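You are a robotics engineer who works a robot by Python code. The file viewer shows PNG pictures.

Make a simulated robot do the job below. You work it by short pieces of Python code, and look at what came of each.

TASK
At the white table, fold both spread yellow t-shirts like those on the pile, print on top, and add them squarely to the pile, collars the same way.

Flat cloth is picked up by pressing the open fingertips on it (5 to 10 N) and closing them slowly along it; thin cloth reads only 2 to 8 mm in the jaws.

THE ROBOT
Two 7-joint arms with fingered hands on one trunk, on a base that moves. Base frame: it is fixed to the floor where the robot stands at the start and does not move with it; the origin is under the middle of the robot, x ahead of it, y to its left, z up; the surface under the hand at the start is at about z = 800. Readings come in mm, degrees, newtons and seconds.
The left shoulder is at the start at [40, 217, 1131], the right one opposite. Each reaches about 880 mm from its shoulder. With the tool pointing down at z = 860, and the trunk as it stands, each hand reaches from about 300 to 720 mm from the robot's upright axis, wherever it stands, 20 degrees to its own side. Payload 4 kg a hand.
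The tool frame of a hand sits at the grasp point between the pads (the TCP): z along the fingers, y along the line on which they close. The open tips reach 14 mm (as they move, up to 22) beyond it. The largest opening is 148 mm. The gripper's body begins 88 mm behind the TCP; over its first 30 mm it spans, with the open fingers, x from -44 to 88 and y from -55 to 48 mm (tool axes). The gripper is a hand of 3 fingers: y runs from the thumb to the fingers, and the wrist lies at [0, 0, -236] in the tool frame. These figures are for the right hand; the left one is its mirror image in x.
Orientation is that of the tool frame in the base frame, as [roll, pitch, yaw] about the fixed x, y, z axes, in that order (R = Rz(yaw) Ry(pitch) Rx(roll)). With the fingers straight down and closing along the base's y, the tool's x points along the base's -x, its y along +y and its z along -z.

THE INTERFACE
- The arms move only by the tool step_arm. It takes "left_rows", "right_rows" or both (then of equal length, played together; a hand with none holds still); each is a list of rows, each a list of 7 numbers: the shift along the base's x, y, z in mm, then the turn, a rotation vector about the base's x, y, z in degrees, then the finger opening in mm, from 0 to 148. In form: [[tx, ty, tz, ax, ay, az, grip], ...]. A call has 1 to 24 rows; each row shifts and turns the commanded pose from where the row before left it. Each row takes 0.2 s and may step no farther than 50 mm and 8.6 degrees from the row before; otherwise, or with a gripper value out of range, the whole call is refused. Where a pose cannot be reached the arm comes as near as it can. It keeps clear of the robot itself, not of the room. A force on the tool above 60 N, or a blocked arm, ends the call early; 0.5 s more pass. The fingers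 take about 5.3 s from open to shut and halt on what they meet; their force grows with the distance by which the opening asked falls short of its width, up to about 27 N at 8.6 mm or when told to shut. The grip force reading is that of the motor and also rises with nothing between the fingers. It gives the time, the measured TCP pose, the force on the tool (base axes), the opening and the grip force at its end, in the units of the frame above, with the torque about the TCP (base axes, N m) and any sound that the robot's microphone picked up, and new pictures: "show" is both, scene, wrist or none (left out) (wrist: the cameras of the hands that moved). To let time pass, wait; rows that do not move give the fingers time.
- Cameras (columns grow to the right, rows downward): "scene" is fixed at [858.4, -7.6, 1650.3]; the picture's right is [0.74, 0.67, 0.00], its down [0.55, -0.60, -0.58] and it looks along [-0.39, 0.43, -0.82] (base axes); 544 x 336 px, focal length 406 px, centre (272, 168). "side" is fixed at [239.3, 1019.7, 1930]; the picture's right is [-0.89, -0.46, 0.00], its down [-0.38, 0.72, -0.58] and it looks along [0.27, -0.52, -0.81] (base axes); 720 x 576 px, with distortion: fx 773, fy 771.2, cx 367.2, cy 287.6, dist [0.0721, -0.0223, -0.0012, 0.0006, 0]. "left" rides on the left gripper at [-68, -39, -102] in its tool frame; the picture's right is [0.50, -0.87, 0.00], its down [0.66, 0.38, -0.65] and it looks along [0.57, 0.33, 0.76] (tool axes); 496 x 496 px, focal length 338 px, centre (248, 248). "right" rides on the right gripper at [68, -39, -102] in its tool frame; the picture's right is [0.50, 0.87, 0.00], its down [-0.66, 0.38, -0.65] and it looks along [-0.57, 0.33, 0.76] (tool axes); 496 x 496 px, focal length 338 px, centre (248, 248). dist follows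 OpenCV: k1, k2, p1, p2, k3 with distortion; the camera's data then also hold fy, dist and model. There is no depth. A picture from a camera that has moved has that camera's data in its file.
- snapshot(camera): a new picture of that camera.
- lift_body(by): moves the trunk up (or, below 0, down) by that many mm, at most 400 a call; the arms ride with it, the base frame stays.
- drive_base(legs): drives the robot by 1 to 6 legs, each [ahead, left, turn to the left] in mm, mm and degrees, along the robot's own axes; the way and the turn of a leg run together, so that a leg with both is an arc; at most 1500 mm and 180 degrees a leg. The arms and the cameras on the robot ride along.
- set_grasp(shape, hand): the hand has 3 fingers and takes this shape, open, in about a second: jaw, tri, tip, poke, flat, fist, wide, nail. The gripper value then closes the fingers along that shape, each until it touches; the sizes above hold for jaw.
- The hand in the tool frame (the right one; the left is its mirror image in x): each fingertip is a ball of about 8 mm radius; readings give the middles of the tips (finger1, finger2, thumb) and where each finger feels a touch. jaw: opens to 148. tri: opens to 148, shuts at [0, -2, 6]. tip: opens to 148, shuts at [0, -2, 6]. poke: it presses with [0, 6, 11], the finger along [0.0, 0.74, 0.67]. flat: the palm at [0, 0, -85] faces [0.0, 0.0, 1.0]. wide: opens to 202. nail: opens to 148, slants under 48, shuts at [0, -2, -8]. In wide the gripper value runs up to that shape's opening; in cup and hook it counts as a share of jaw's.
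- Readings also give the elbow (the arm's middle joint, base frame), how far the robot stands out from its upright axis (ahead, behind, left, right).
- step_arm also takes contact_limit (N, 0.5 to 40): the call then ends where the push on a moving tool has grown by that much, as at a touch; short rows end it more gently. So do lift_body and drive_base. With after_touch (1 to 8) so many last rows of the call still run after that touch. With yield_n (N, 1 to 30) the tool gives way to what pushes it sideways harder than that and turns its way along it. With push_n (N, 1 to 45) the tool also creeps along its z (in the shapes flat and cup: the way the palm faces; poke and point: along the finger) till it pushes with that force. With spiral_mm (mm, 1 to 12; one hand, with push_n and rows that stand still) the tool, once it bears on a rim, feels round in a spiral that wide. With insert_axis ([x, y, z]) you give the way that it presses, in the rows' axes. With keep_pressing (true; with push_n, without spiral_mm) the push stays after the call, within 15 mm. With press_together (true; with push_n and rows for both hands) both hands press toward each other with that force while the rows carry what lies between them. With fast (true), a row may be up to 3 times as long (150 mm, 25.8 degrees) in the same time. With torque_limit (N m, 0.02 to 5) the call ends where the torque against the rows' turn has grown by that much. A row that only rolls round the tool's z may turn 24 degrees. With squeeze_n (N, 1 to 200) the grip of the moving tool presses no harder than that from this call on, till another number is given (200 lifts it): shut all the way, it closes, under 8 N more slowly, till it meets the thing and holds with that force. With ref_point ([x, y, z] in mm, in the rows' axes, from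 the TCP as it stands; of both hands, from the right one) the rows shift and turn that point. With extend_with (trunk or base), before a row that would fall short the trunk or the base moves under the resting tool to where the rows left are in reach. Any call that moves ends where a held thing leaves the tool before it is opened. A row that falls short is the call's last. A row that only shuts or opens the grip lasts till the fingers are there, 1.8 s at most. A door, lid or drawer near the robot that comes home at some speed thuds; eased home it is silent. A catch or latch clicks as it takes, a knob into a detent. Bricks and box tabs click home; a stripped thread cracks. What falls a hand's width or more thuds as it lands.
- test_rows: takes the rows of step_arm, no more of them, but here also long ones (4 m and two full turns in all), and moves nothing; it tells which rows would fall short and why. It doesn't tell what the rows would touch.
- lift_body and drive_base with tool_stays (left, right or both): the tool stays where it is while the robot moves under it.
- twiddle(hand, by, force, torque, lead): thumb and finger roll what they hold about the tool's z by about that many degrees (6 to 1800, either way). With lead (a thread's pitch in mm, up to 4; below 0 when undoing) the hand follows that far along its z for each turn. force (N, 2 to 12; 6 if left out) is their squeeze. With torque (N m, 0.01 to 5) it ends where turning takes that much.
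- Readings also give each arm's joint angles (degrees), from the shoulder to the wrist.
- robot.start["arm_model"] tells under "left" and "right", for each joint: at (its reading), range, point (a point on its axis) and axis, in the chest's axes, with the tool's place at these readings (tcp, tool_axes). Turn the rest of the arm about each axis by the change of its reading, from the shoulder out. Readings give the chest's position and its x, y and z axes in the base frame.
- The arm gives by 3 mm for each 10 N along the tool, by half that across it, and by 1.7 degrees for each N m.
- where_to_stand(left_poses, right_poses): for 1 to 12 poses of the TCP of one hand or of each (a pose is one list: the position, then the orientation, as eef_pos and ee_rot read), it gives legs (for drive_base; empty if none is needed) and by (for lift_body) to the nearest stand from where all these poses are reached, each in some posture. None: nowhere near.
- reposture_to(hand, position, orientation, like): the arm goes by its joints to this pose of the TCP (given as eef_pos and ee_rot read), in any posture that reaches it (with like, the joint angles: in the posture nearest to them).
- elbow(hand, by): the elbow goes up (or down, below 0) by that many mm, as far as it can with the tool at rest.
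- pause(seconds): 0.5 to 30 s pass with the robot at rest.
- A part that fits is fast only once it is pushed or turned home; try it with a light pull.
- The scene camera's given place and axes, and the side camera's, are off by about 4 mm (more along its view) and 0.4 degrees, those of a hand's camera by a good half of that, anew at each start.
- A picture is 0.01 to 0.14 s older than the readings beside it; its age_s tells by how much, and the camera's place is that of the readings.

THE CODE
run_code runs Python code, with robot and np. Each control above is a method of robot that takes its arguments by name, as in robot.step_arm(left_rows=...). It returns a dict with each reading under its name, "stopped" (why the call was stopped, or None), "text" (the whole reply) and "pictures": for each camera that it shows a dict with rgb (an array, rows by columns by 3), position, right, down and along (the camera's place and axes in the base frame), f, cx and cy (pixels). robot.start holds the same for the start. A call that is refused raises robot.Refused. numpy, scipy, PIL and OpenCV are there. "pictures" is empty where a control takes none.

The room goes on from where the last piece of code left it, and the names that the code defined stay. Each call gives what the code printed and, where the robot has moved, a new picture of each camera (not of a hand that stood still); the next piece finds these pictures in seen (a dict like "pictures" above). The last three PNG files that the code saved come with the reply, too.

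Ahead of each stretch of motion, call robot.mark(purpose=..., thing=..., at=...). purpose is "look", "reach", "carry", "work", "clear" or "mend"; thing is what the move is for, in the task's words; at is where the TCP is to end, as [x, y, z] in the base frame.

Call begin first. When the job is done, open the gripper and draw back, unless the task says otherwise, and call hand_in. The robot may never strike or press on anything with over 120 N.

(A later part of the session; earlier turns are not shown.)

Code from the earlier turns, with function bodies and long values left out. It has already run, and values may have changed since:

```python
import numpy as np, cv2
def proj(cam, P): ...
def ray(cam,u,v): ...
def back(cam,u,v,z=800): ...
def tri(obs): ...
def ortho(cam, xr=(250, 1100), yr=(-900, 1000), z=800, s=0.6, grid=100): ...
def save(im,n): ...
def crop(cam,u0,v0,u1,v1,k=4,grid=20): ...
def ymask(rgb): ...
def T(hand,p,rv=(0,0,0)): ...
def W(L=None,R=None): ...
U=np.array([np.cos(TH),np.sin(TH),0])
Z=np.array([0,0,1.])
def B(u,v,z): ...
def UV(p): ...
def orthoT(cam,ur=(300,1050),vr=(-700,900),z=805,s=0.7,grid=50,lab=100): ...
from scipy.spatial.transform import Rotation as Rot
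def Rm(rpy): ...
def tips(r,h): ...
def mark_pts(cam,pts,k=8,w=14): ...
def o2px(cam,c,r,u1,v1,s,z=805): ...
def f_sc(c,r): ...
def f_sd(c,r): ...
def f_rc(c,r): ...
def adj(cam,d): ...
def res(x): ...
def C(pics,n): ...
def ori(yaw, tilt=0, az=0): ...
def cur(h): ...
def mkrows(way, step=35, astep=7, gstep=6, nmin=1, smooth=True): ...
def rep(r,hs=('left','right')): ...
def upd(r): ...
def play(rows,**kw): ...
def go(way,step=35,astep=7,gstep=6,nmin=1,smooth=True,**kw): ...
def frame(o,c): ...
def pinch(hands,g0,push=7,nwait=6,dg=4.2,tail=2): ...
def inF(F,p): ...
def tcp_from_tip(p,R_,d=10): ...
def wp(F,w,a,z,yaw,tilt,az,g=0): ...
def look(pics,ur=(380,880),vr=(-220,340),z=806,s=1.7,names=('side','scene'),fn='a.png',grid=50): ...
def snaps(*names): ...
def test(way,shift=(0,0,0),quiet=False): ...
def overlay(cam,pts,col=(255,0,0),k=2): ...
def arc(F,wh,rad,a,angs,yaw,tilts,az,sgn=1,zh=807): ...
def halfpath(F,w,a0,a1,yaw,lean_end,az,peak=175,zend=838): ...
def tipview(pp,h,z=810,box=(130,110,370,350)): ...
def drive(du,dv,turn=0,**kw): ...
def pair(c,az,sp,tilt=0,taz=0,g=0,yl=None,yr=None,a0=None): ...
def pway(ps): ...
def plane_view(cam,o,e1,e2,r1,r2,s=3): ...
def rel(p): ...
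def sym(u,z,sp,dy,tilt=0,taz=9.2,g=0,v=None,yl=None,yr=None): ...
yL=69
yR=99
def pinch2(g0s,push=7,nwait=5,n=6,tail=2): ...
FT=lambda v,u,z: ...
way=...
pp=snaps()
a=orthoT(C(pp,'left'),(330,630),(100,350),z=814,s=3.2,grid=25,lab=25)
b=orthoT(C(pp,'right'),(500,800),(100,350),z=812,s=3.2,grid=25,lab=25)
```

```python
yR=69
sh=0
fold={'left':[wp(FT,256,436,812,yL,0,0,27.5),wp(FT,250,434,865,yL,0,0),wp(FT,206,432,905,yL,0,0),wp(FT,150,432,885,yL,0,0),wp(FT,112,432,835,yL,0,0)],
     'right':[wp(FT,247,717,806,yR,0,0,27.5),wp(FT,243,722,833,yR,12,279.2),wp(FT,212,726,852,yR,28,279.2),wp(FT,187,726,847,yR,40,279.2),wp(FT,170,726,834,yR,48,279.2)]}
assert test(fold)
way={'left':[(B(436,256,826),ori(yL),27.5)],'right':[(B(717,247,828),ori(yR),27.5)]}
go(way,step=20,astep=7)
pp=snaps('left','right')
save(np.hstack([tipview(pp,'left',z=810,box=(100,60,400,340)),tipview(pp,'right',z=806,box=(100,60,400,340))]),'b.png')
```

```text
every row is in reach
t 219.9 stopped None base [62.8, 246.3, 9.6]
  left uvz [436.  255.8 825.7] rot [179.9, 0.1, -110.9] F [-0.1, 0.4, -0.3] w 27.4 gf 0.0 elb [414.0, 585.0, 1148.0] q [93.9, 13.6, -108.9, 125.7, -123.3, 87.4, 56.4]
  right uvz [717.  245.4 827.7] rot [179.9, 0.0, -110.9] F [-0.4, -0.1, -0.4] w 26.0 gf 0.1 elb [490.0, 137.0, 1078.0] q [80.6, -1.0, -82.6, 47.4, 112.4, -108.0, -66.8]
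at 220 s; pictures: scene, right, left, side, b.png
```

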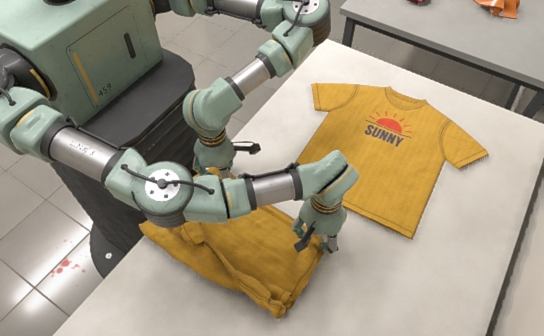

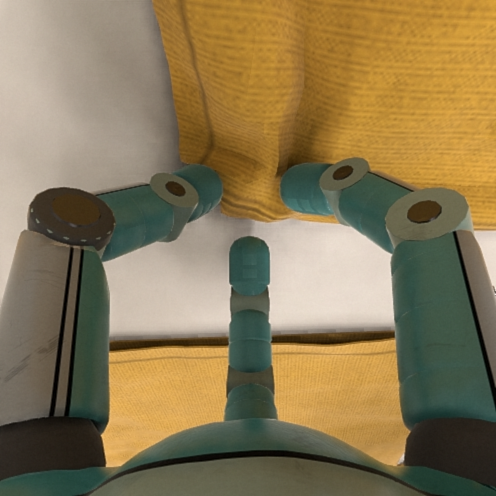

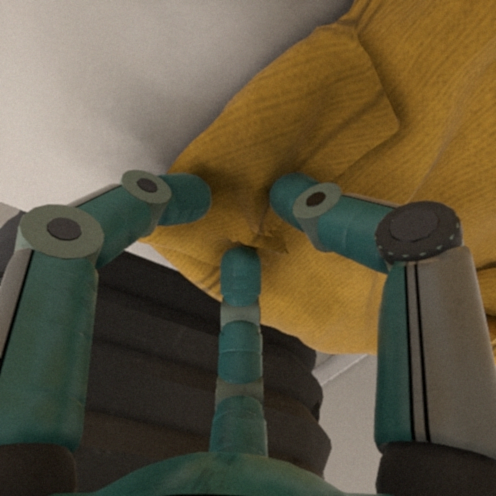

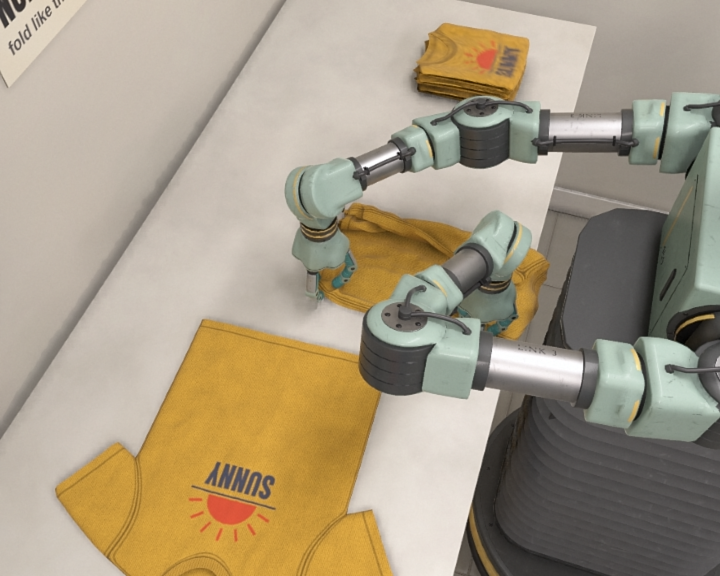

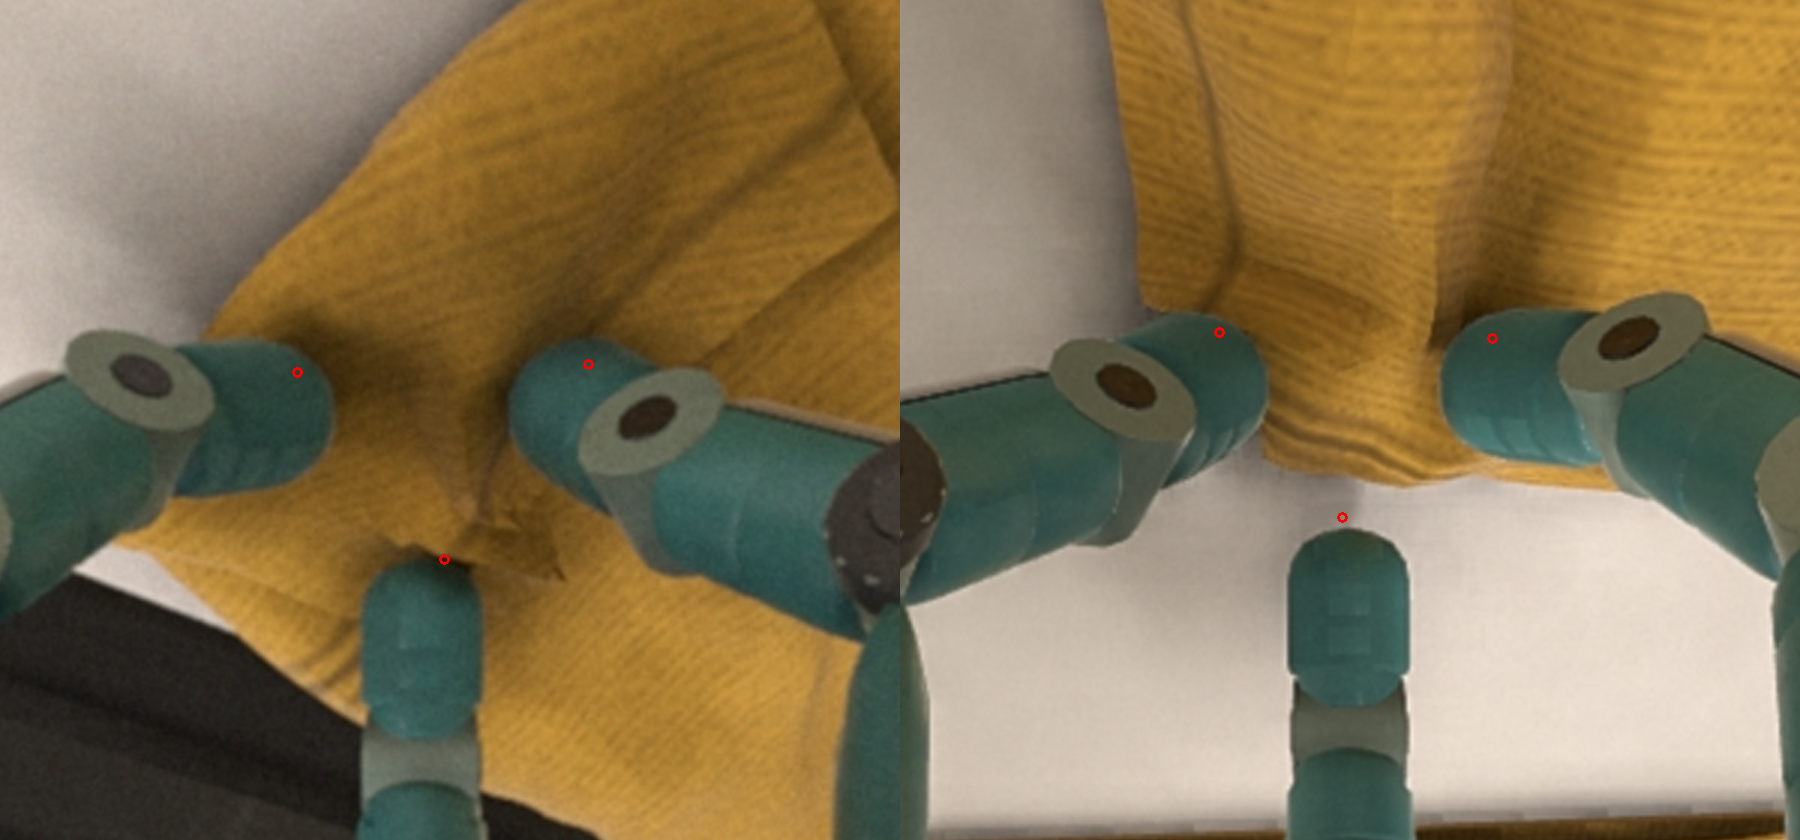

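```python
r=pinch2({'left':27.5,'right':27.5},push=6,nwait=5)
pp=snaps('left','right')
save(np.hstack([tipview(pp,'left',z=810,box=(100,60,400,340)),tipview(pp,'right',z=806,box=(100,60,400,340))]),'b.png')
```

```text
t 224.0 stopped None base [62.9, 246.3, 9.6]
  left uvz [436.6 255.5 815.8] rot [-179.9, 0.1, -110.9] F [1.4, 0.2, 5.0] w 13.9 gf 27.1 elb [414.0, 585.0, 1140.0] q [92.8, 13.5, -109.9, 125.1, -124.7, 86.8, 56.6]
  right uvz [717.8 245.6 813.2] rot [-179.9, 0.0, -110.9] F [0.8, -0.6, 5.3] w 15.1 gf 27.0 elb [488.0, 140.0, 1069.0] q [79.2, -1.7, -82.5, 45.7, 110.3, -106.4, -68.6]
at 224 s; pictures: scene, right, left, side, b.png
```

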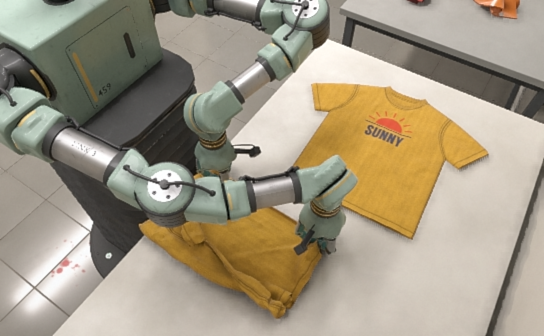

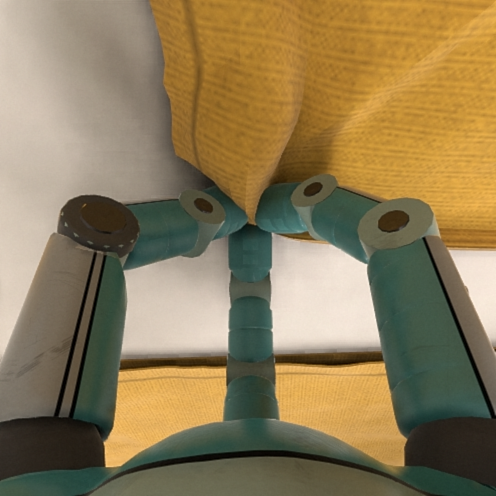

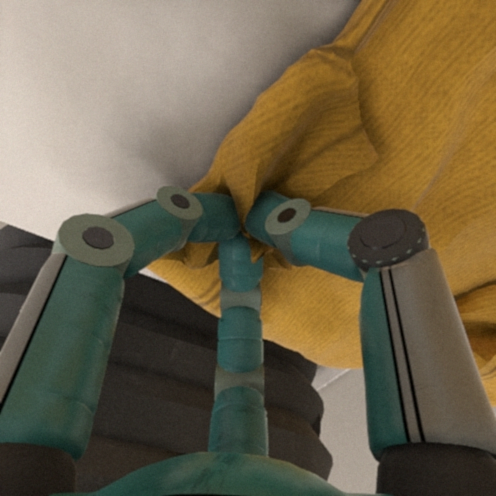

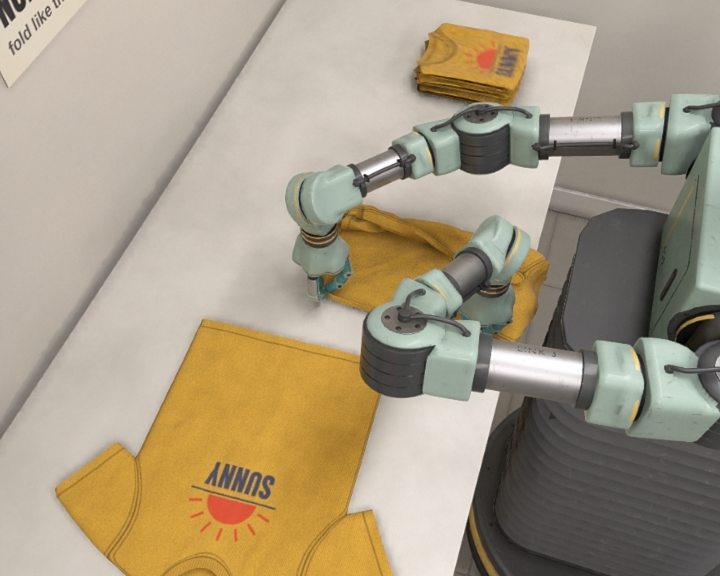

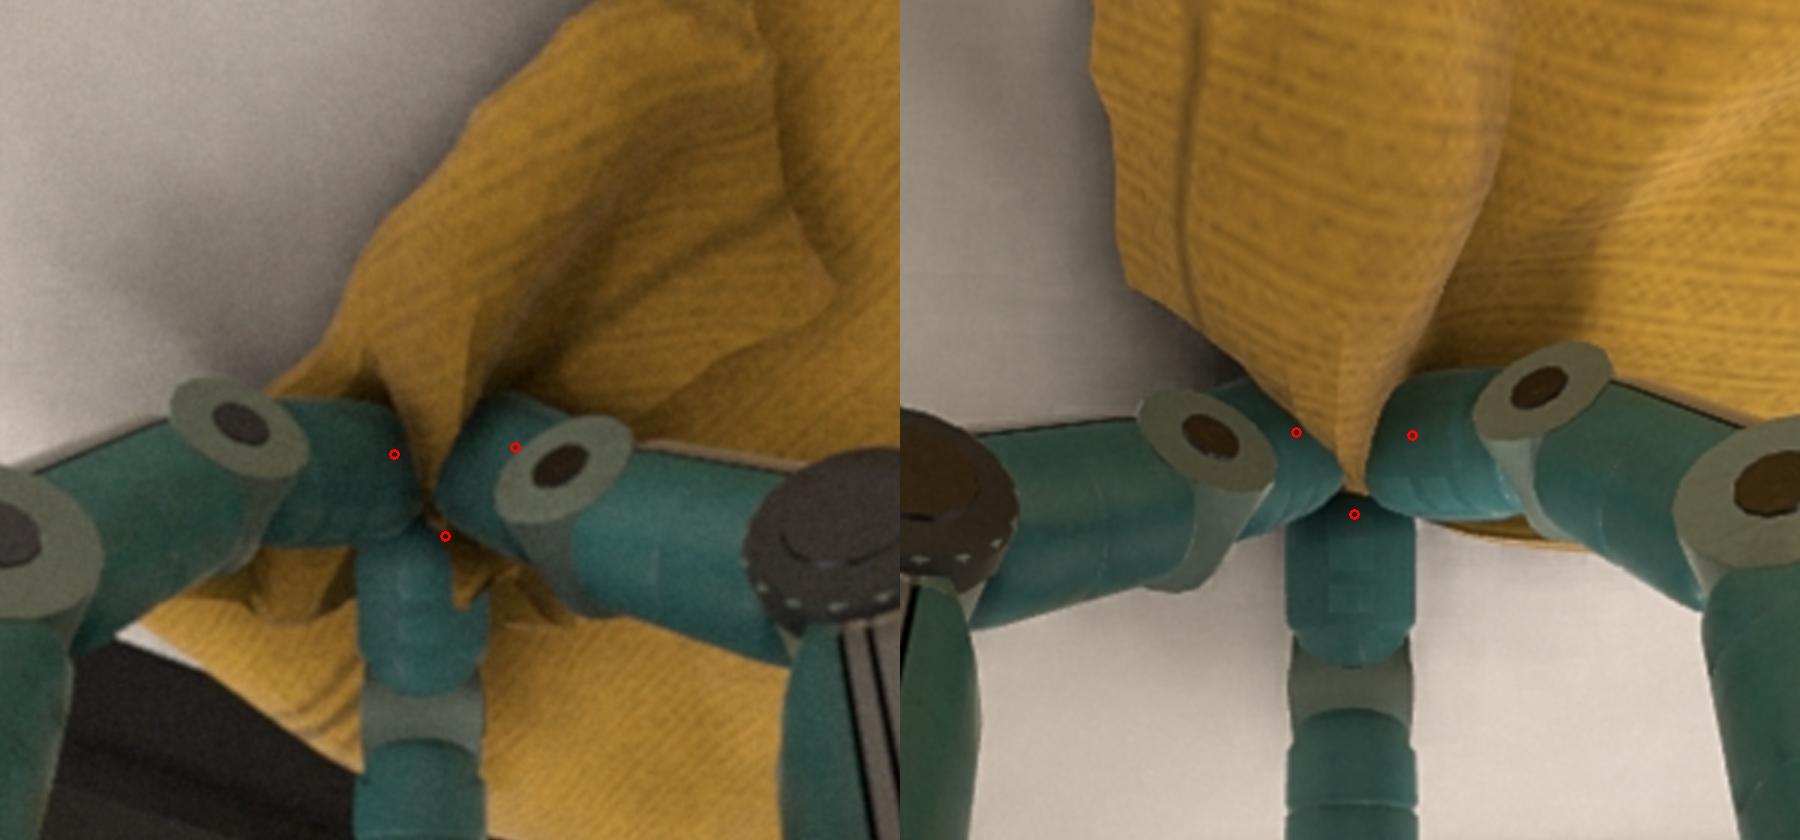

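```python
robot.mark(purpose='work',thing='yellow t-shirt (left side fold)',at=[float(x) for x in B(436,122,850)])
fold={'left':[wp(FT,250,436,840,yL,0,0),wp(FT,215,436,880,yL,0,0),wp(FT,165,436,876,yL,0,0),wp(FT,124,436,845,yL,0,0)],
     'right':[wp(FT,243,720,828,yR,8,279.2),wp(FT,220,722,848,yR,22,279.2),wp(FT,195,722,846,yR,36,279.2),wp(FT,178,722,832,yR,48,279.2)]}
assert test(fold)
go(fold,step=20,astep=5)
pp=snaps()
look(pp,ur=(300,800),vr=(-100,340),z=808,s=2.0,names=('side','scene'),fn='a.png')
save(np.hstack([cv2.resize(pp[h]['rgb'],None,fx=1.8,fy=1.8,interpolation=cv2.INTER_CUBIC) for h in ('left','right')]),'b.png')
```

```text
every row is in reach
t 227.5 stopped None base [62.8, 246.3, 9.6]
  left uvz [435.6 123.7 852.3] rot [179.9, 0.2, -110.9] F [1.2, 1.1, -0.1] w 13.8 gf 26.6 elb [433.0, 461.0, 1159.0] q [95.2, -6.0, -102.9, 106.8, -115.9, 90.5, 54.7]
  right uvz [721.1 170.9 835.2] rot [150.2, 40.0, -122.4] F [-1.4, 0.3, 1.2] w 14.8 gf 27.4 elb [468.0, -33.0, 985.0] q [61.4, 24.2, -53.7, 60.7, 125.4, -88.3, -100.7]
at 228 s; pictures: scene, right, left, side, a.png, b.png
```

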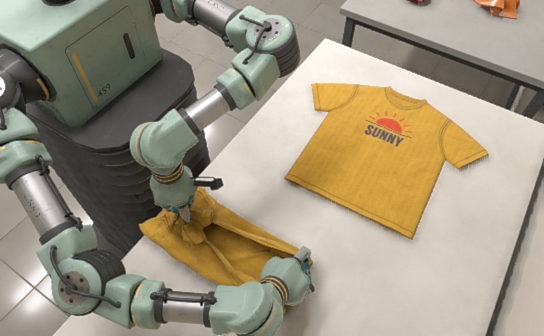

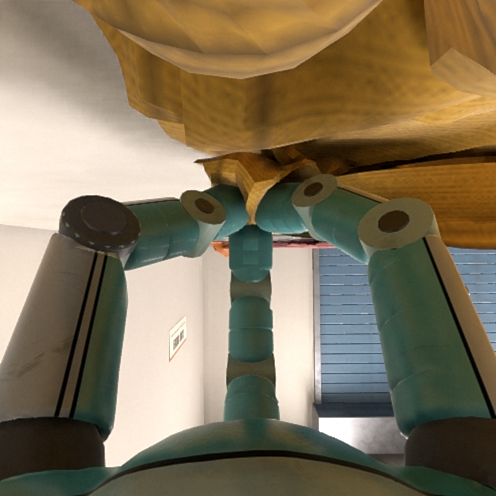

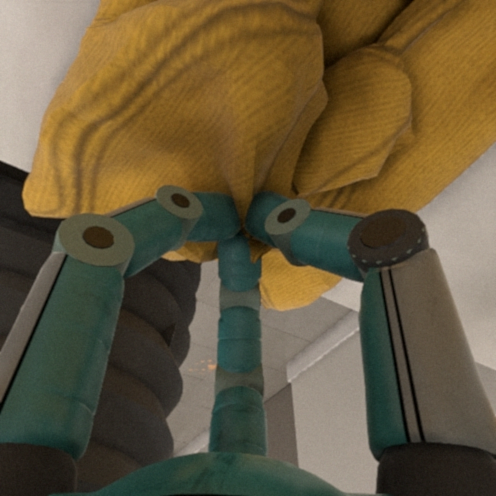

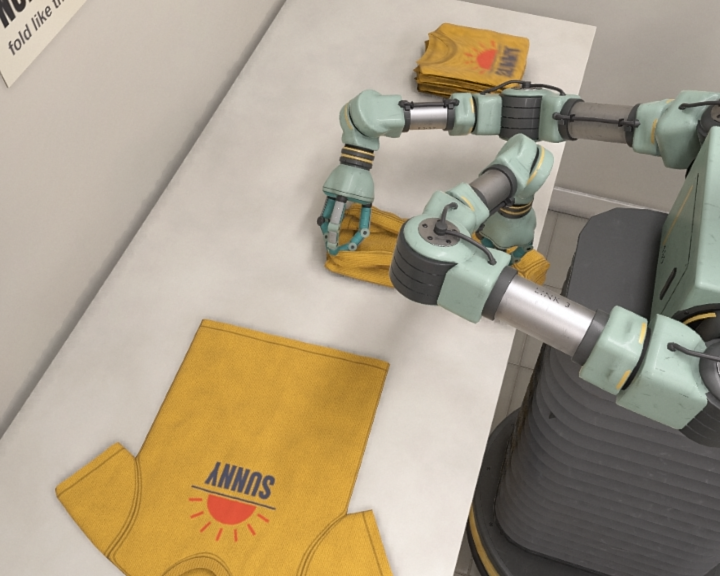

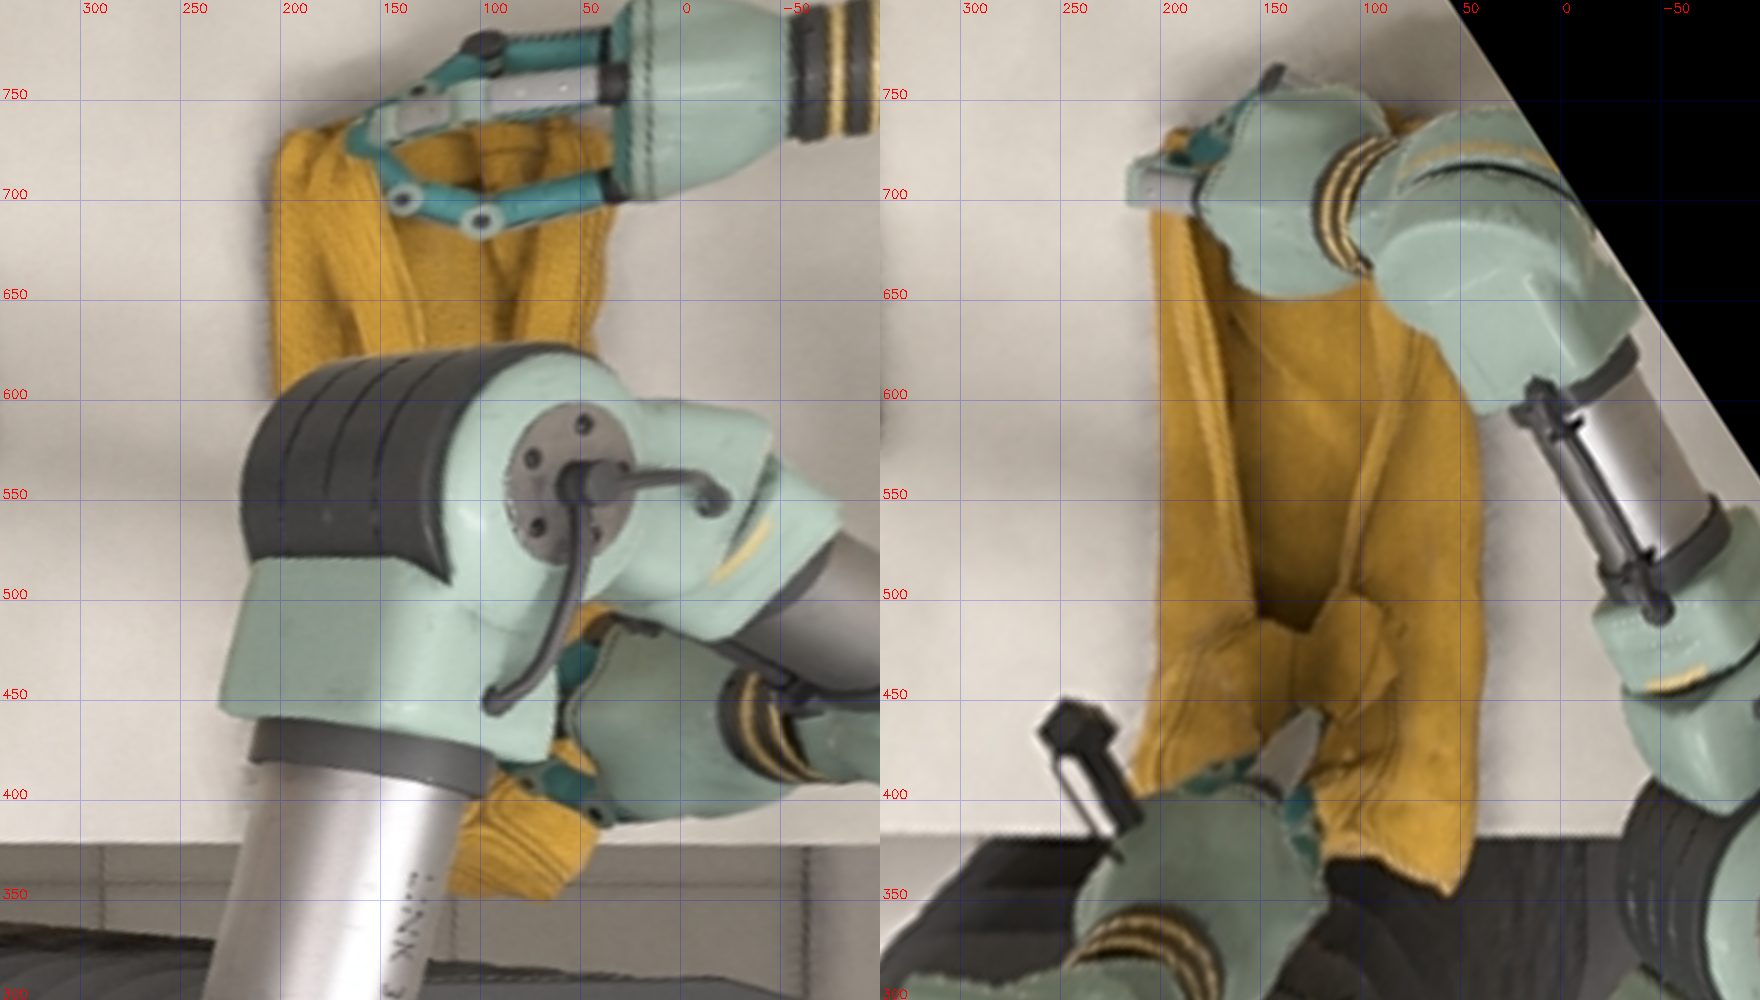

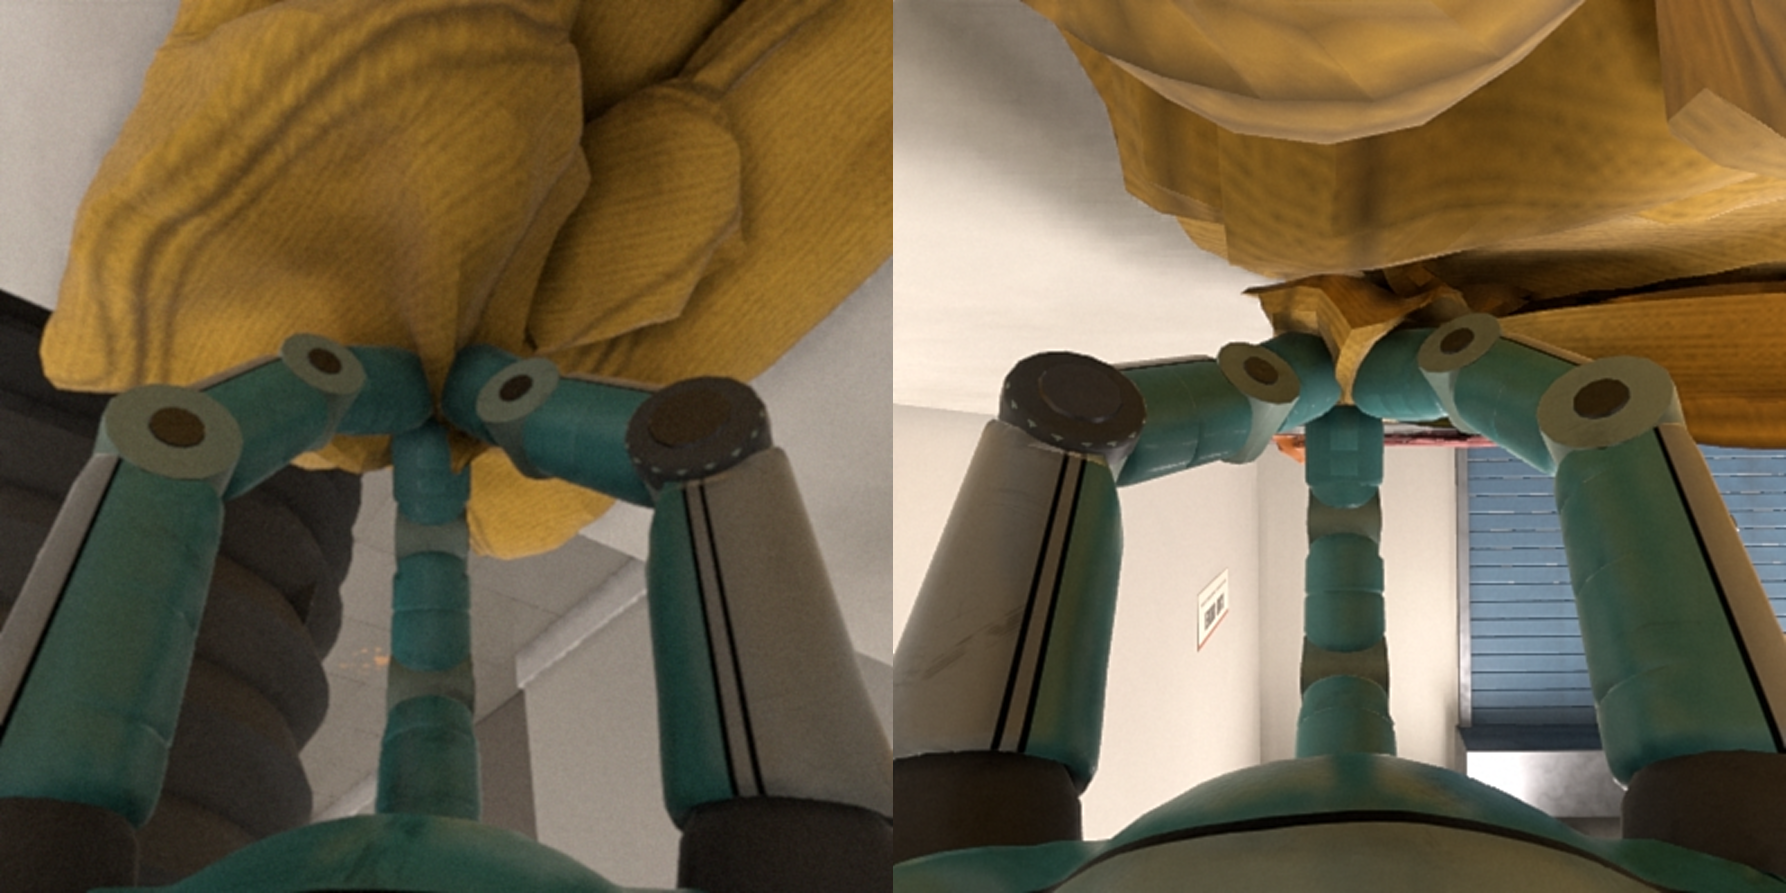

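```python
way={'left':[wp(FT,116,437,822,yL,0,0,0),wp(FT,116,437,823,yL,0,0,27.5)],
     'right':[wp(FT,170,721,819,yR,34,279.2,0),wp(FT,170,721,821,yR,30,279.2,27.5)]}
go(way,step=12,astep=6,gstep=6,smooth=False)
robot.mark(purpose='clear',thing='yellow t-shirt (left side fold)',at=[float(x) for x in B(520,260,900)])
way={'left':[wp(FT,120,438,865,yL,0,0,27.5),wp(FT,200,470,890,yL+12,0,0,27.5),wp(FT,300,560,890,99,0,0,27.5)],
     'right':[wp(FT,160,721,850,yR,20,279.2,27.5),wp(FT,160,720,875,yR+12,10,279.2,27.5),wp(FT,160,718,880,99,6,279.2,27.5)]}
assert test(way)
go(way,step=35,astep=7)
pp=snaps()
look(pp,ur=(300,800),vr=(-100,340),z=808,s=2.0,names=('side','scene'),fn='a.png')
```

```text
t 233.1 stopped None base [62.8, 246.3, 9.6]
  left uvz [437.3 116.  832.8] rot [179.8, -0.2, -111.2] F [-0.2, 0.1, 0.0] w 27.4 gf 0.1 elb [433.0, 454.0, 1144.0] q [92.9, -7.2, -104.5, 104.6, -117.2, 89.0, 54.3]
  right uvz [720.8 165.1 829.9] rot [164.1, 25.5, -114.4] F [-0.9, 0.5, 0.0] w 27.4 gf 0.1 elb [485.0, -17.0, 1019.0] q [68.7, 22.3, -63.7, 64.3, 116.5, -94.1, -86.4]
every row is in reach
t 236.2 stopped None base [62.8, 246.3, 9.6]
  left uvz [559.7 300.2 900.1] rot [-179.8, 0.2, -81.1] F [-0.1, 0.4, -0.5] w 26.9 gf 0.0 elb [387.0, 635.0, 1191.0] q [100.6, 22.4, -103.2, 106.6, -111.8, 94.1, 53.3]
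  right uvz [718.4 159.3 889.8] rot [179.7, 6.1, -81.2] F [0.0, 1.1, -0.1] w 27.4 gf 0.0 elb [505.0, 34.0, 1092.0] q [82.1, 15.2, -74.0, 63.7, 119.6, -115.9, -93.5]
at 236 s; pictures: scene, right, left, side, a.png
```

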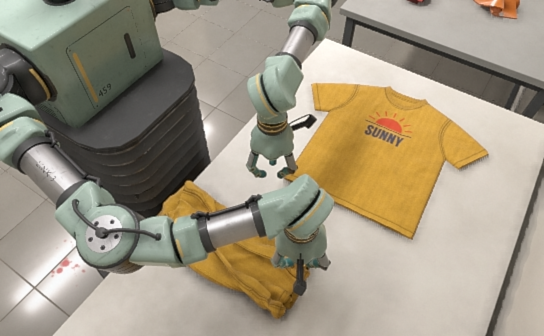

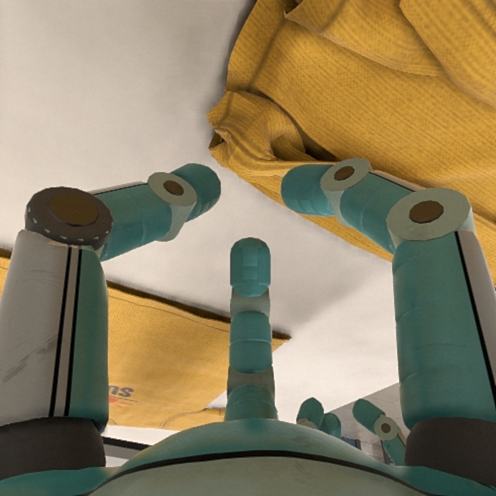

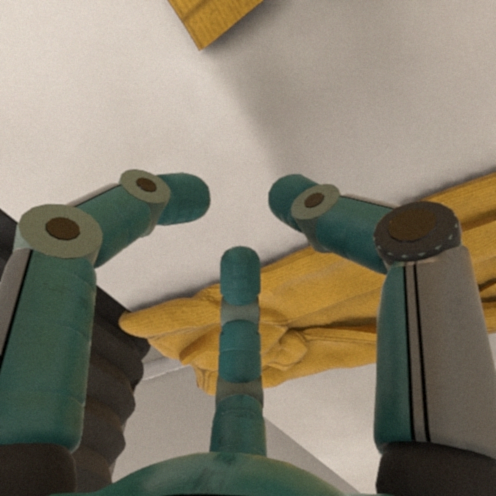

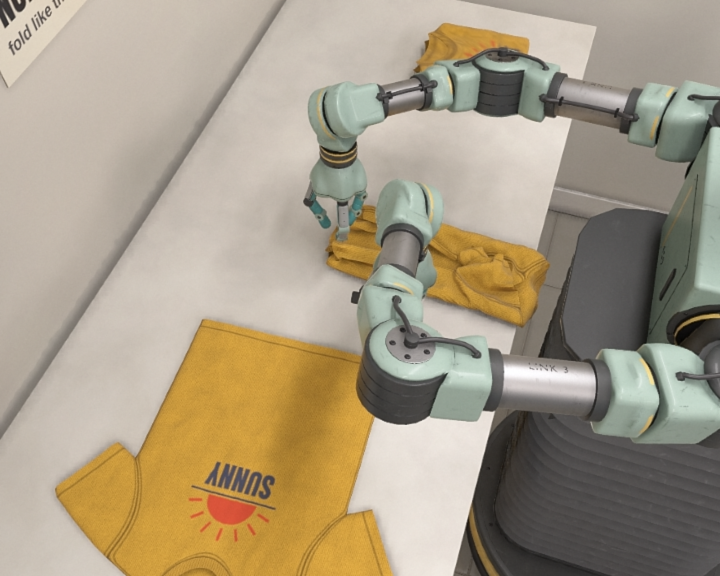

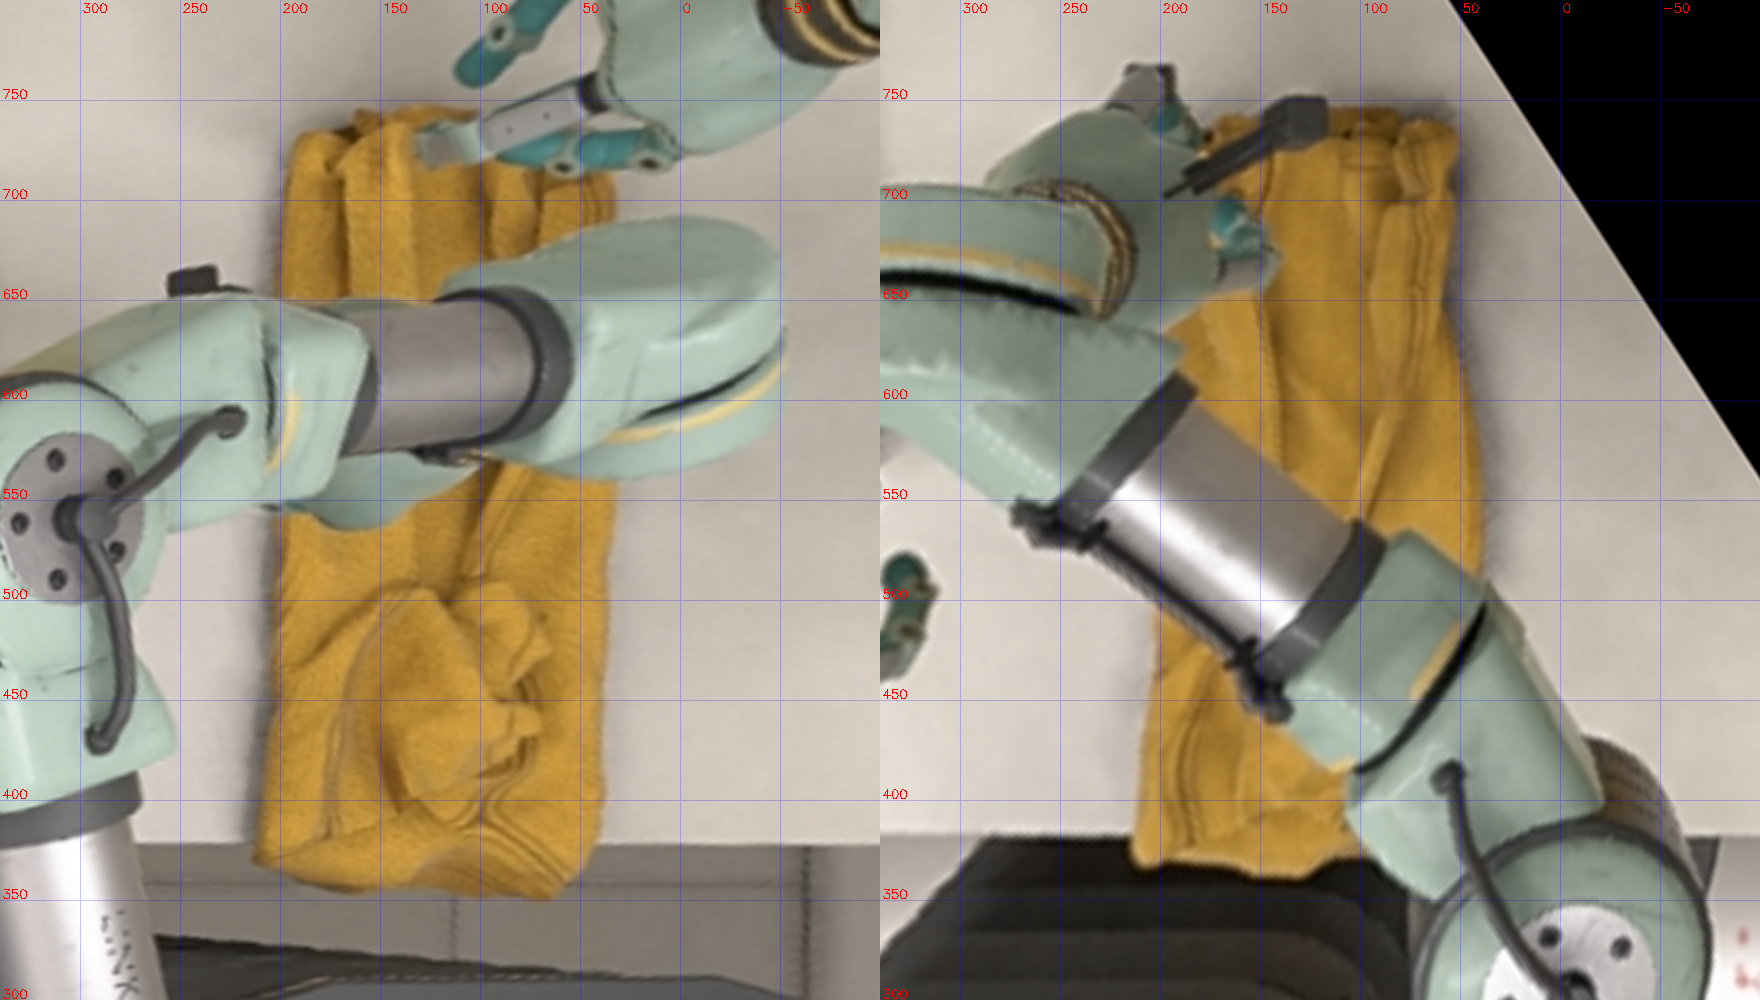

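```python
im1=cv2.resize(pp['left']['rgb'][270:420,90:340],None,fx=4,fy=4,interpolation=cv2.INTER_CUBIC)
im2=cv2.resize(pp['side']['rgb'][210:360,420:600],None,fx=4,fy=4,interpolation=cv2.INTER_CUBIC)
im3=cv2.resize(pp['scene']['rgb'][160:260,120:240],None,fx=6,fy=6,interpolation=cv2.INTER_CUBIC)
save(np.hstack([im1,im2]),'b.png'); save(im3,'c.png')
b=orthoT(C(pp,'right'),(520,800),(20,260),z=818,s=3.4,grid=25,lab=25)
save(b,'a.png')
ps,_=proj(C(pp,'side'),B(371,214,808)); pc,_=proj(C(pp,'scene'),B(372,214,808))
X,e=tri([(C(pp,'left'),120,322),(C(pp,'side'),*ps),(C(pp,'scene'),*pc)]); print(UV(X),e)
X,e=tri([(C(pp,'side'),*ps),(C(pp,'scene'),*pc)]); print(UV(X),e)
```

```text
[372.35605923 212.58665305 810.78030967] [3.3086859317675317, 3.030333753481941, 1.13462947040069]
[371.3961237  214.03294674 807.63026272] [0.38885810261269926, 0.38885810261264736]
at 236 s; pictures: b.png, c.png, a.png
```

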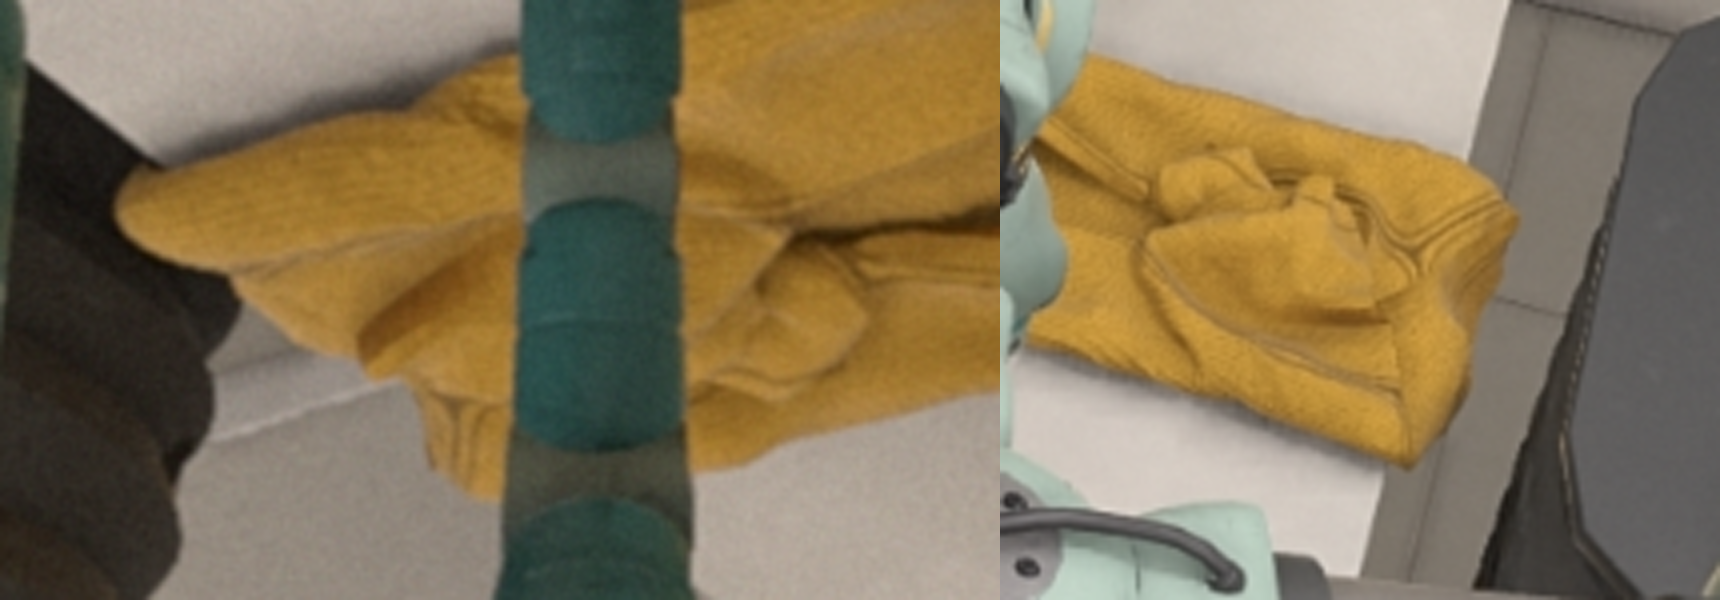

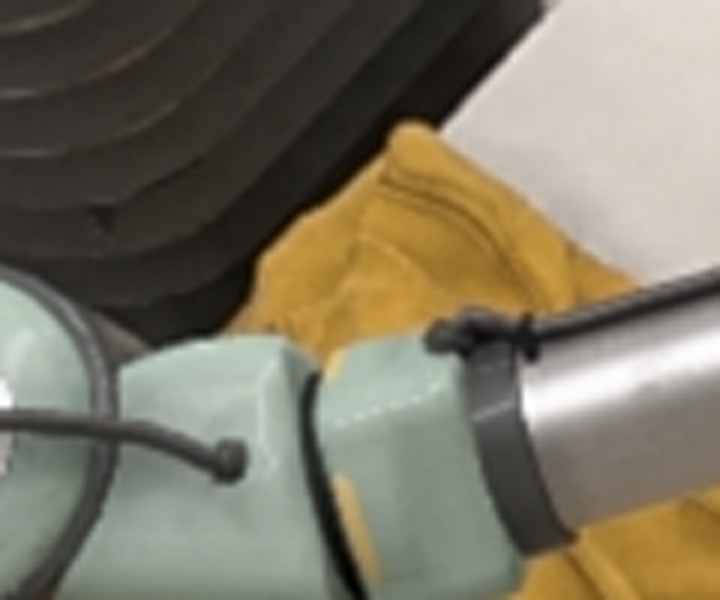

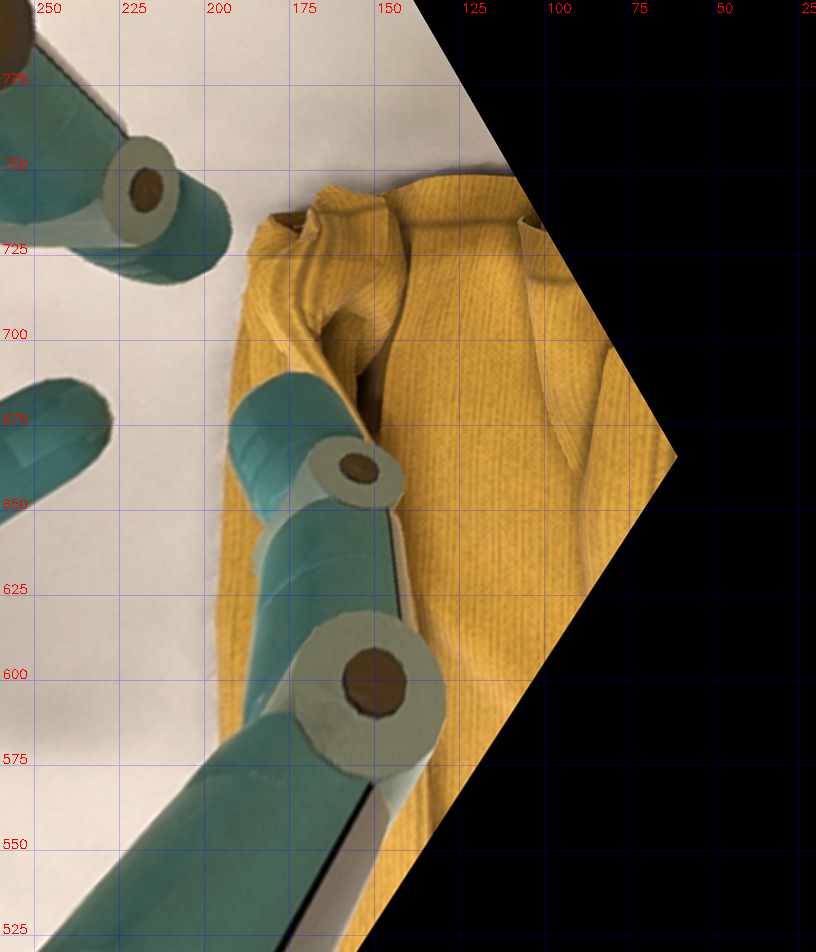

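```python
robot.mark(purpose='reach',thing='yellow t-shirt (hem corners)',at=[float(x) for x in B(720,176,860)])
def oriLR(side,yaw,out=0,pitch=0,splay=0):
    # out: wrist leans outward (to its own side); pitch: wrist leans toward the robot; splay: turn in plan, wrist outward
    s=1 if side=='left' else -1
    R_=ori(yaw,out,9.2+90*s)
    R_=Rot.from_rotvec(np.cross(Z,-U)*pitch,degrees=True)*R_
    return Rot.from_rotvec(-s*splay*Z,degrees=True)*R_
def two(u,z,vl,vr,yl,yr,out=0,pitch=0,g=0,ul=None,ur=None,zl=None,zr=None):
    o=[]
    for side,v,y,uu,zz in (('left',vl,yl,ul,zl),('right',vr,yr,ur,zr)):
        R_=oriLR(side,y,out,pitch); o.append((tcp_from_tip(B(u if uu is None else uu,v,z if zz is None else zz),R_),R_,g))
    return tuple(o)
sh=B(0,-108,0)
w=pway([two(720,860,190,60,69,129,8,0,32),two(720,806,175,72,69,129,8,0,32),two(705,850,177,70,69,129,8,15,0),two(660,890,177,70,69,129,8,35,0)])
test(w,shift=sh)
```

```text
every row is in reach
at 236 s; pictures: scene, side
```

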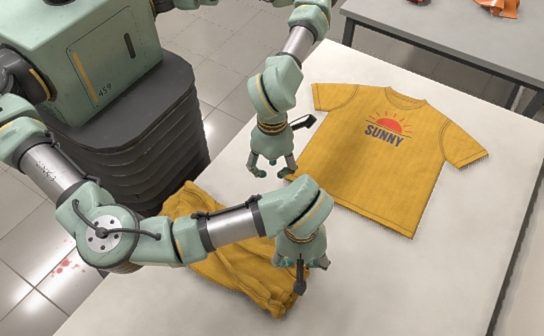

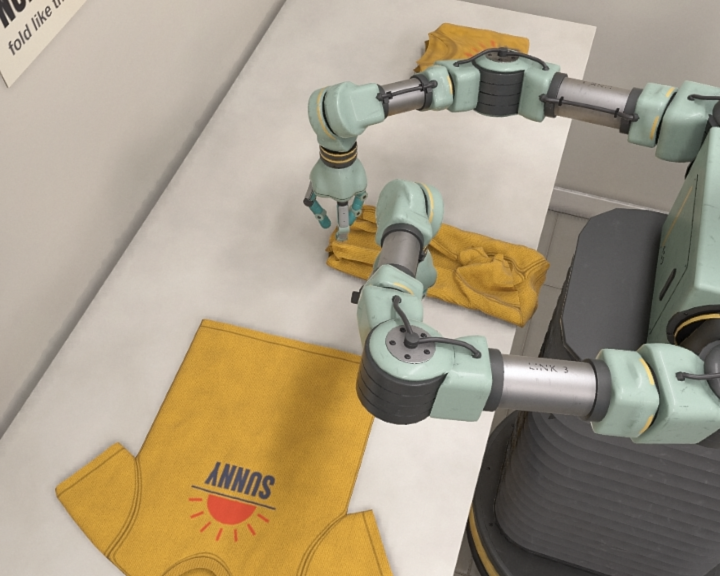

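```python
def tw(ps,du,dv): 
    return [tuple((p[0]-B(du,dv,0),p[1],p[2]) for p in q) for q in ps]
seq=tw([two(720,860,190,60,69,129,8,0,32),two(720,806,175,72,69,129,8,0,32),two(705,850,177,70,69,129,8,15,0),two(660,890,177,70,69,129,8,40,0)],0,-108)
for back_ in (-240,-270):
    s2=seq+tw([two(385,860,177,70,69,129,8,65,0),two(378,835,177,70,69,129,8,85,0),two(330,830,177,70,69,129,10,88,40),two(330,800,180,65,99,99,14,90,70),two(365,800,180,65,99,99,14,90,70),two(335,810,180,65,99,99,14,90,0)],back_,-108)
    print(back_); test(pway(s2))
```

```text
-240
left hand would fall short: row 5, 6, 7, 8, 9, 10 (row 5: joint 5 at its end (1 is at the shoulder); short by 43.0 mm and 22.0 degrees; the last pose is in reach with the trunk moved by -100.0 mm; with extend_with the robot looks for a place from which the rows are in reach)
right hand would fall short: row 7, 8, 9, 10 (row 7: the arm would meet the robot's body; short by 14.0 mm and 1.0 degrees; the last pose is in reach with the trunk moved by -100.0 mm; with extend_with the robot looks for a place from which the rows are in reach)
-270
left hand would fall short: row 5, 6, 7, 8, 9, 10 (row 5: joint 5 at its end (1 is at the shoulder); short by 29.0 mm and 21.0 degrees; another posture of the arm reaches the last pose; with extend_with the robot looks for a place from which the rows are in reach)
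at 236 s; pictures: scene, side
```

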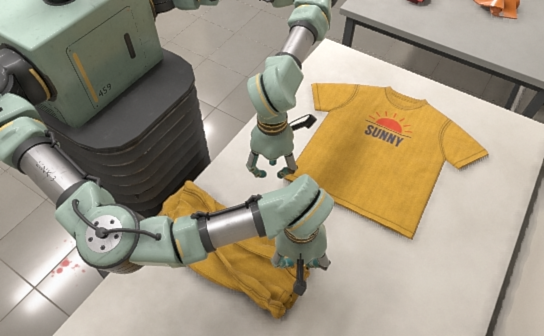

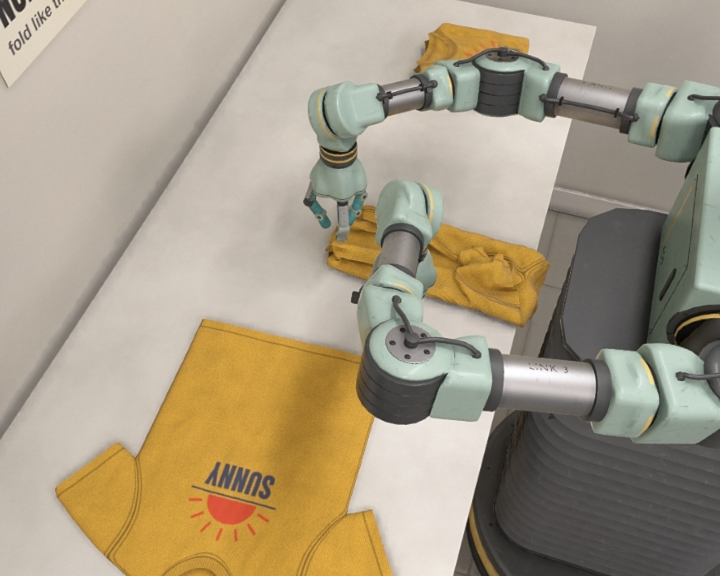

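```python
print(robot.start['arm_model']['left']['range']); print(robot.start['arm_model']['right']['range'])
def tw(ps,du,dv,dz=0): 
    return [tuple((p[0]-B(du,dv,dz),p[1],p[2]) for p in q) for q in ps]
tail=[two(385,860,177,70,69,129,8,65,0),two(378,835,177,70,69,129,8,85,0),two(330,830,177,70,69,129,10,88,40),two(330,800,180,65,99,99,14,90,70),two(365,800,180,65,99,99,14,90,70),two(335,810,180,65,99,99,14,90,0)]
for back_,dz in ((-310,0),(-350,0),(-400,0),(-290,-80),(-290,-150)):
    s2=seq+tw(tail,back_,-108,dz)
    print(back_,dz); test(pway(s2))
```

```text
[[-66.0, 170.0], [-23.0, 147.0], [-147.0, 147.0], [2.0, 144.0], [-164.0, 164.0], [-164.0, 164.0], [-172.0, 172.0]]
[[-66.0, 170.0], [-23.0, 147.0], [-147.0, 147.0], [2.0, 144.0], [-164.0, 164.0], [-164.0, 164.0], [-172.0, 172.0]]
-310 0
left hand would fall short: row 5, 6, 7, 8, 9, 10 (row 5: joint 5 at its end (1 is at the shoulder); short by 38.0 mm and 21.0 degrees; another posture of the arm reaches the last pose; with extend_with the robot looks for a place from which the rows are in reach)
-350 0
left hand would fall short: row 5, 6, 7, 8, 9, 10 (row 5: joint 5 at its end (1 is at the shoulder); short by 62.0 mm and 20.0 degrees; another posture of the arm reaches the last pose; with extend_with the robot looks for a place from which the rows are in reach)
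-400 0
left hand would fall short: row 5, 6, 7, 8, 9, 10 (row 5: joint 5 at its end (1 is at the shoulder); short by 92.0 mm and 19.0 degrees; another posture of the arm reaches the last pose; with extend_with the robot looks for a place from which the rows are in reach)
-290 -80
left hand would fall short: row 5, 6, 7, 8, 9, 10 (row 5: joint 5 at its end (1 is at the shoulder); short by 36.0 mm and 19.0 degrees; another posture of the arm reaches the last pose; with extend_with the robot looks for a place from which the rows are in reach)
-290 -150
left hand would fall short: row 5, 6, 7, 8, 9, 10 (row 5: joint 5 at its end (1 is at the shoulder); short by 72.0 mm and 15.0 degrees; another posture of the arm reaches the last pose; with extend_with the robot looks for a place from which the rows are in reach)
at 236 s; pictures: scene, side
```

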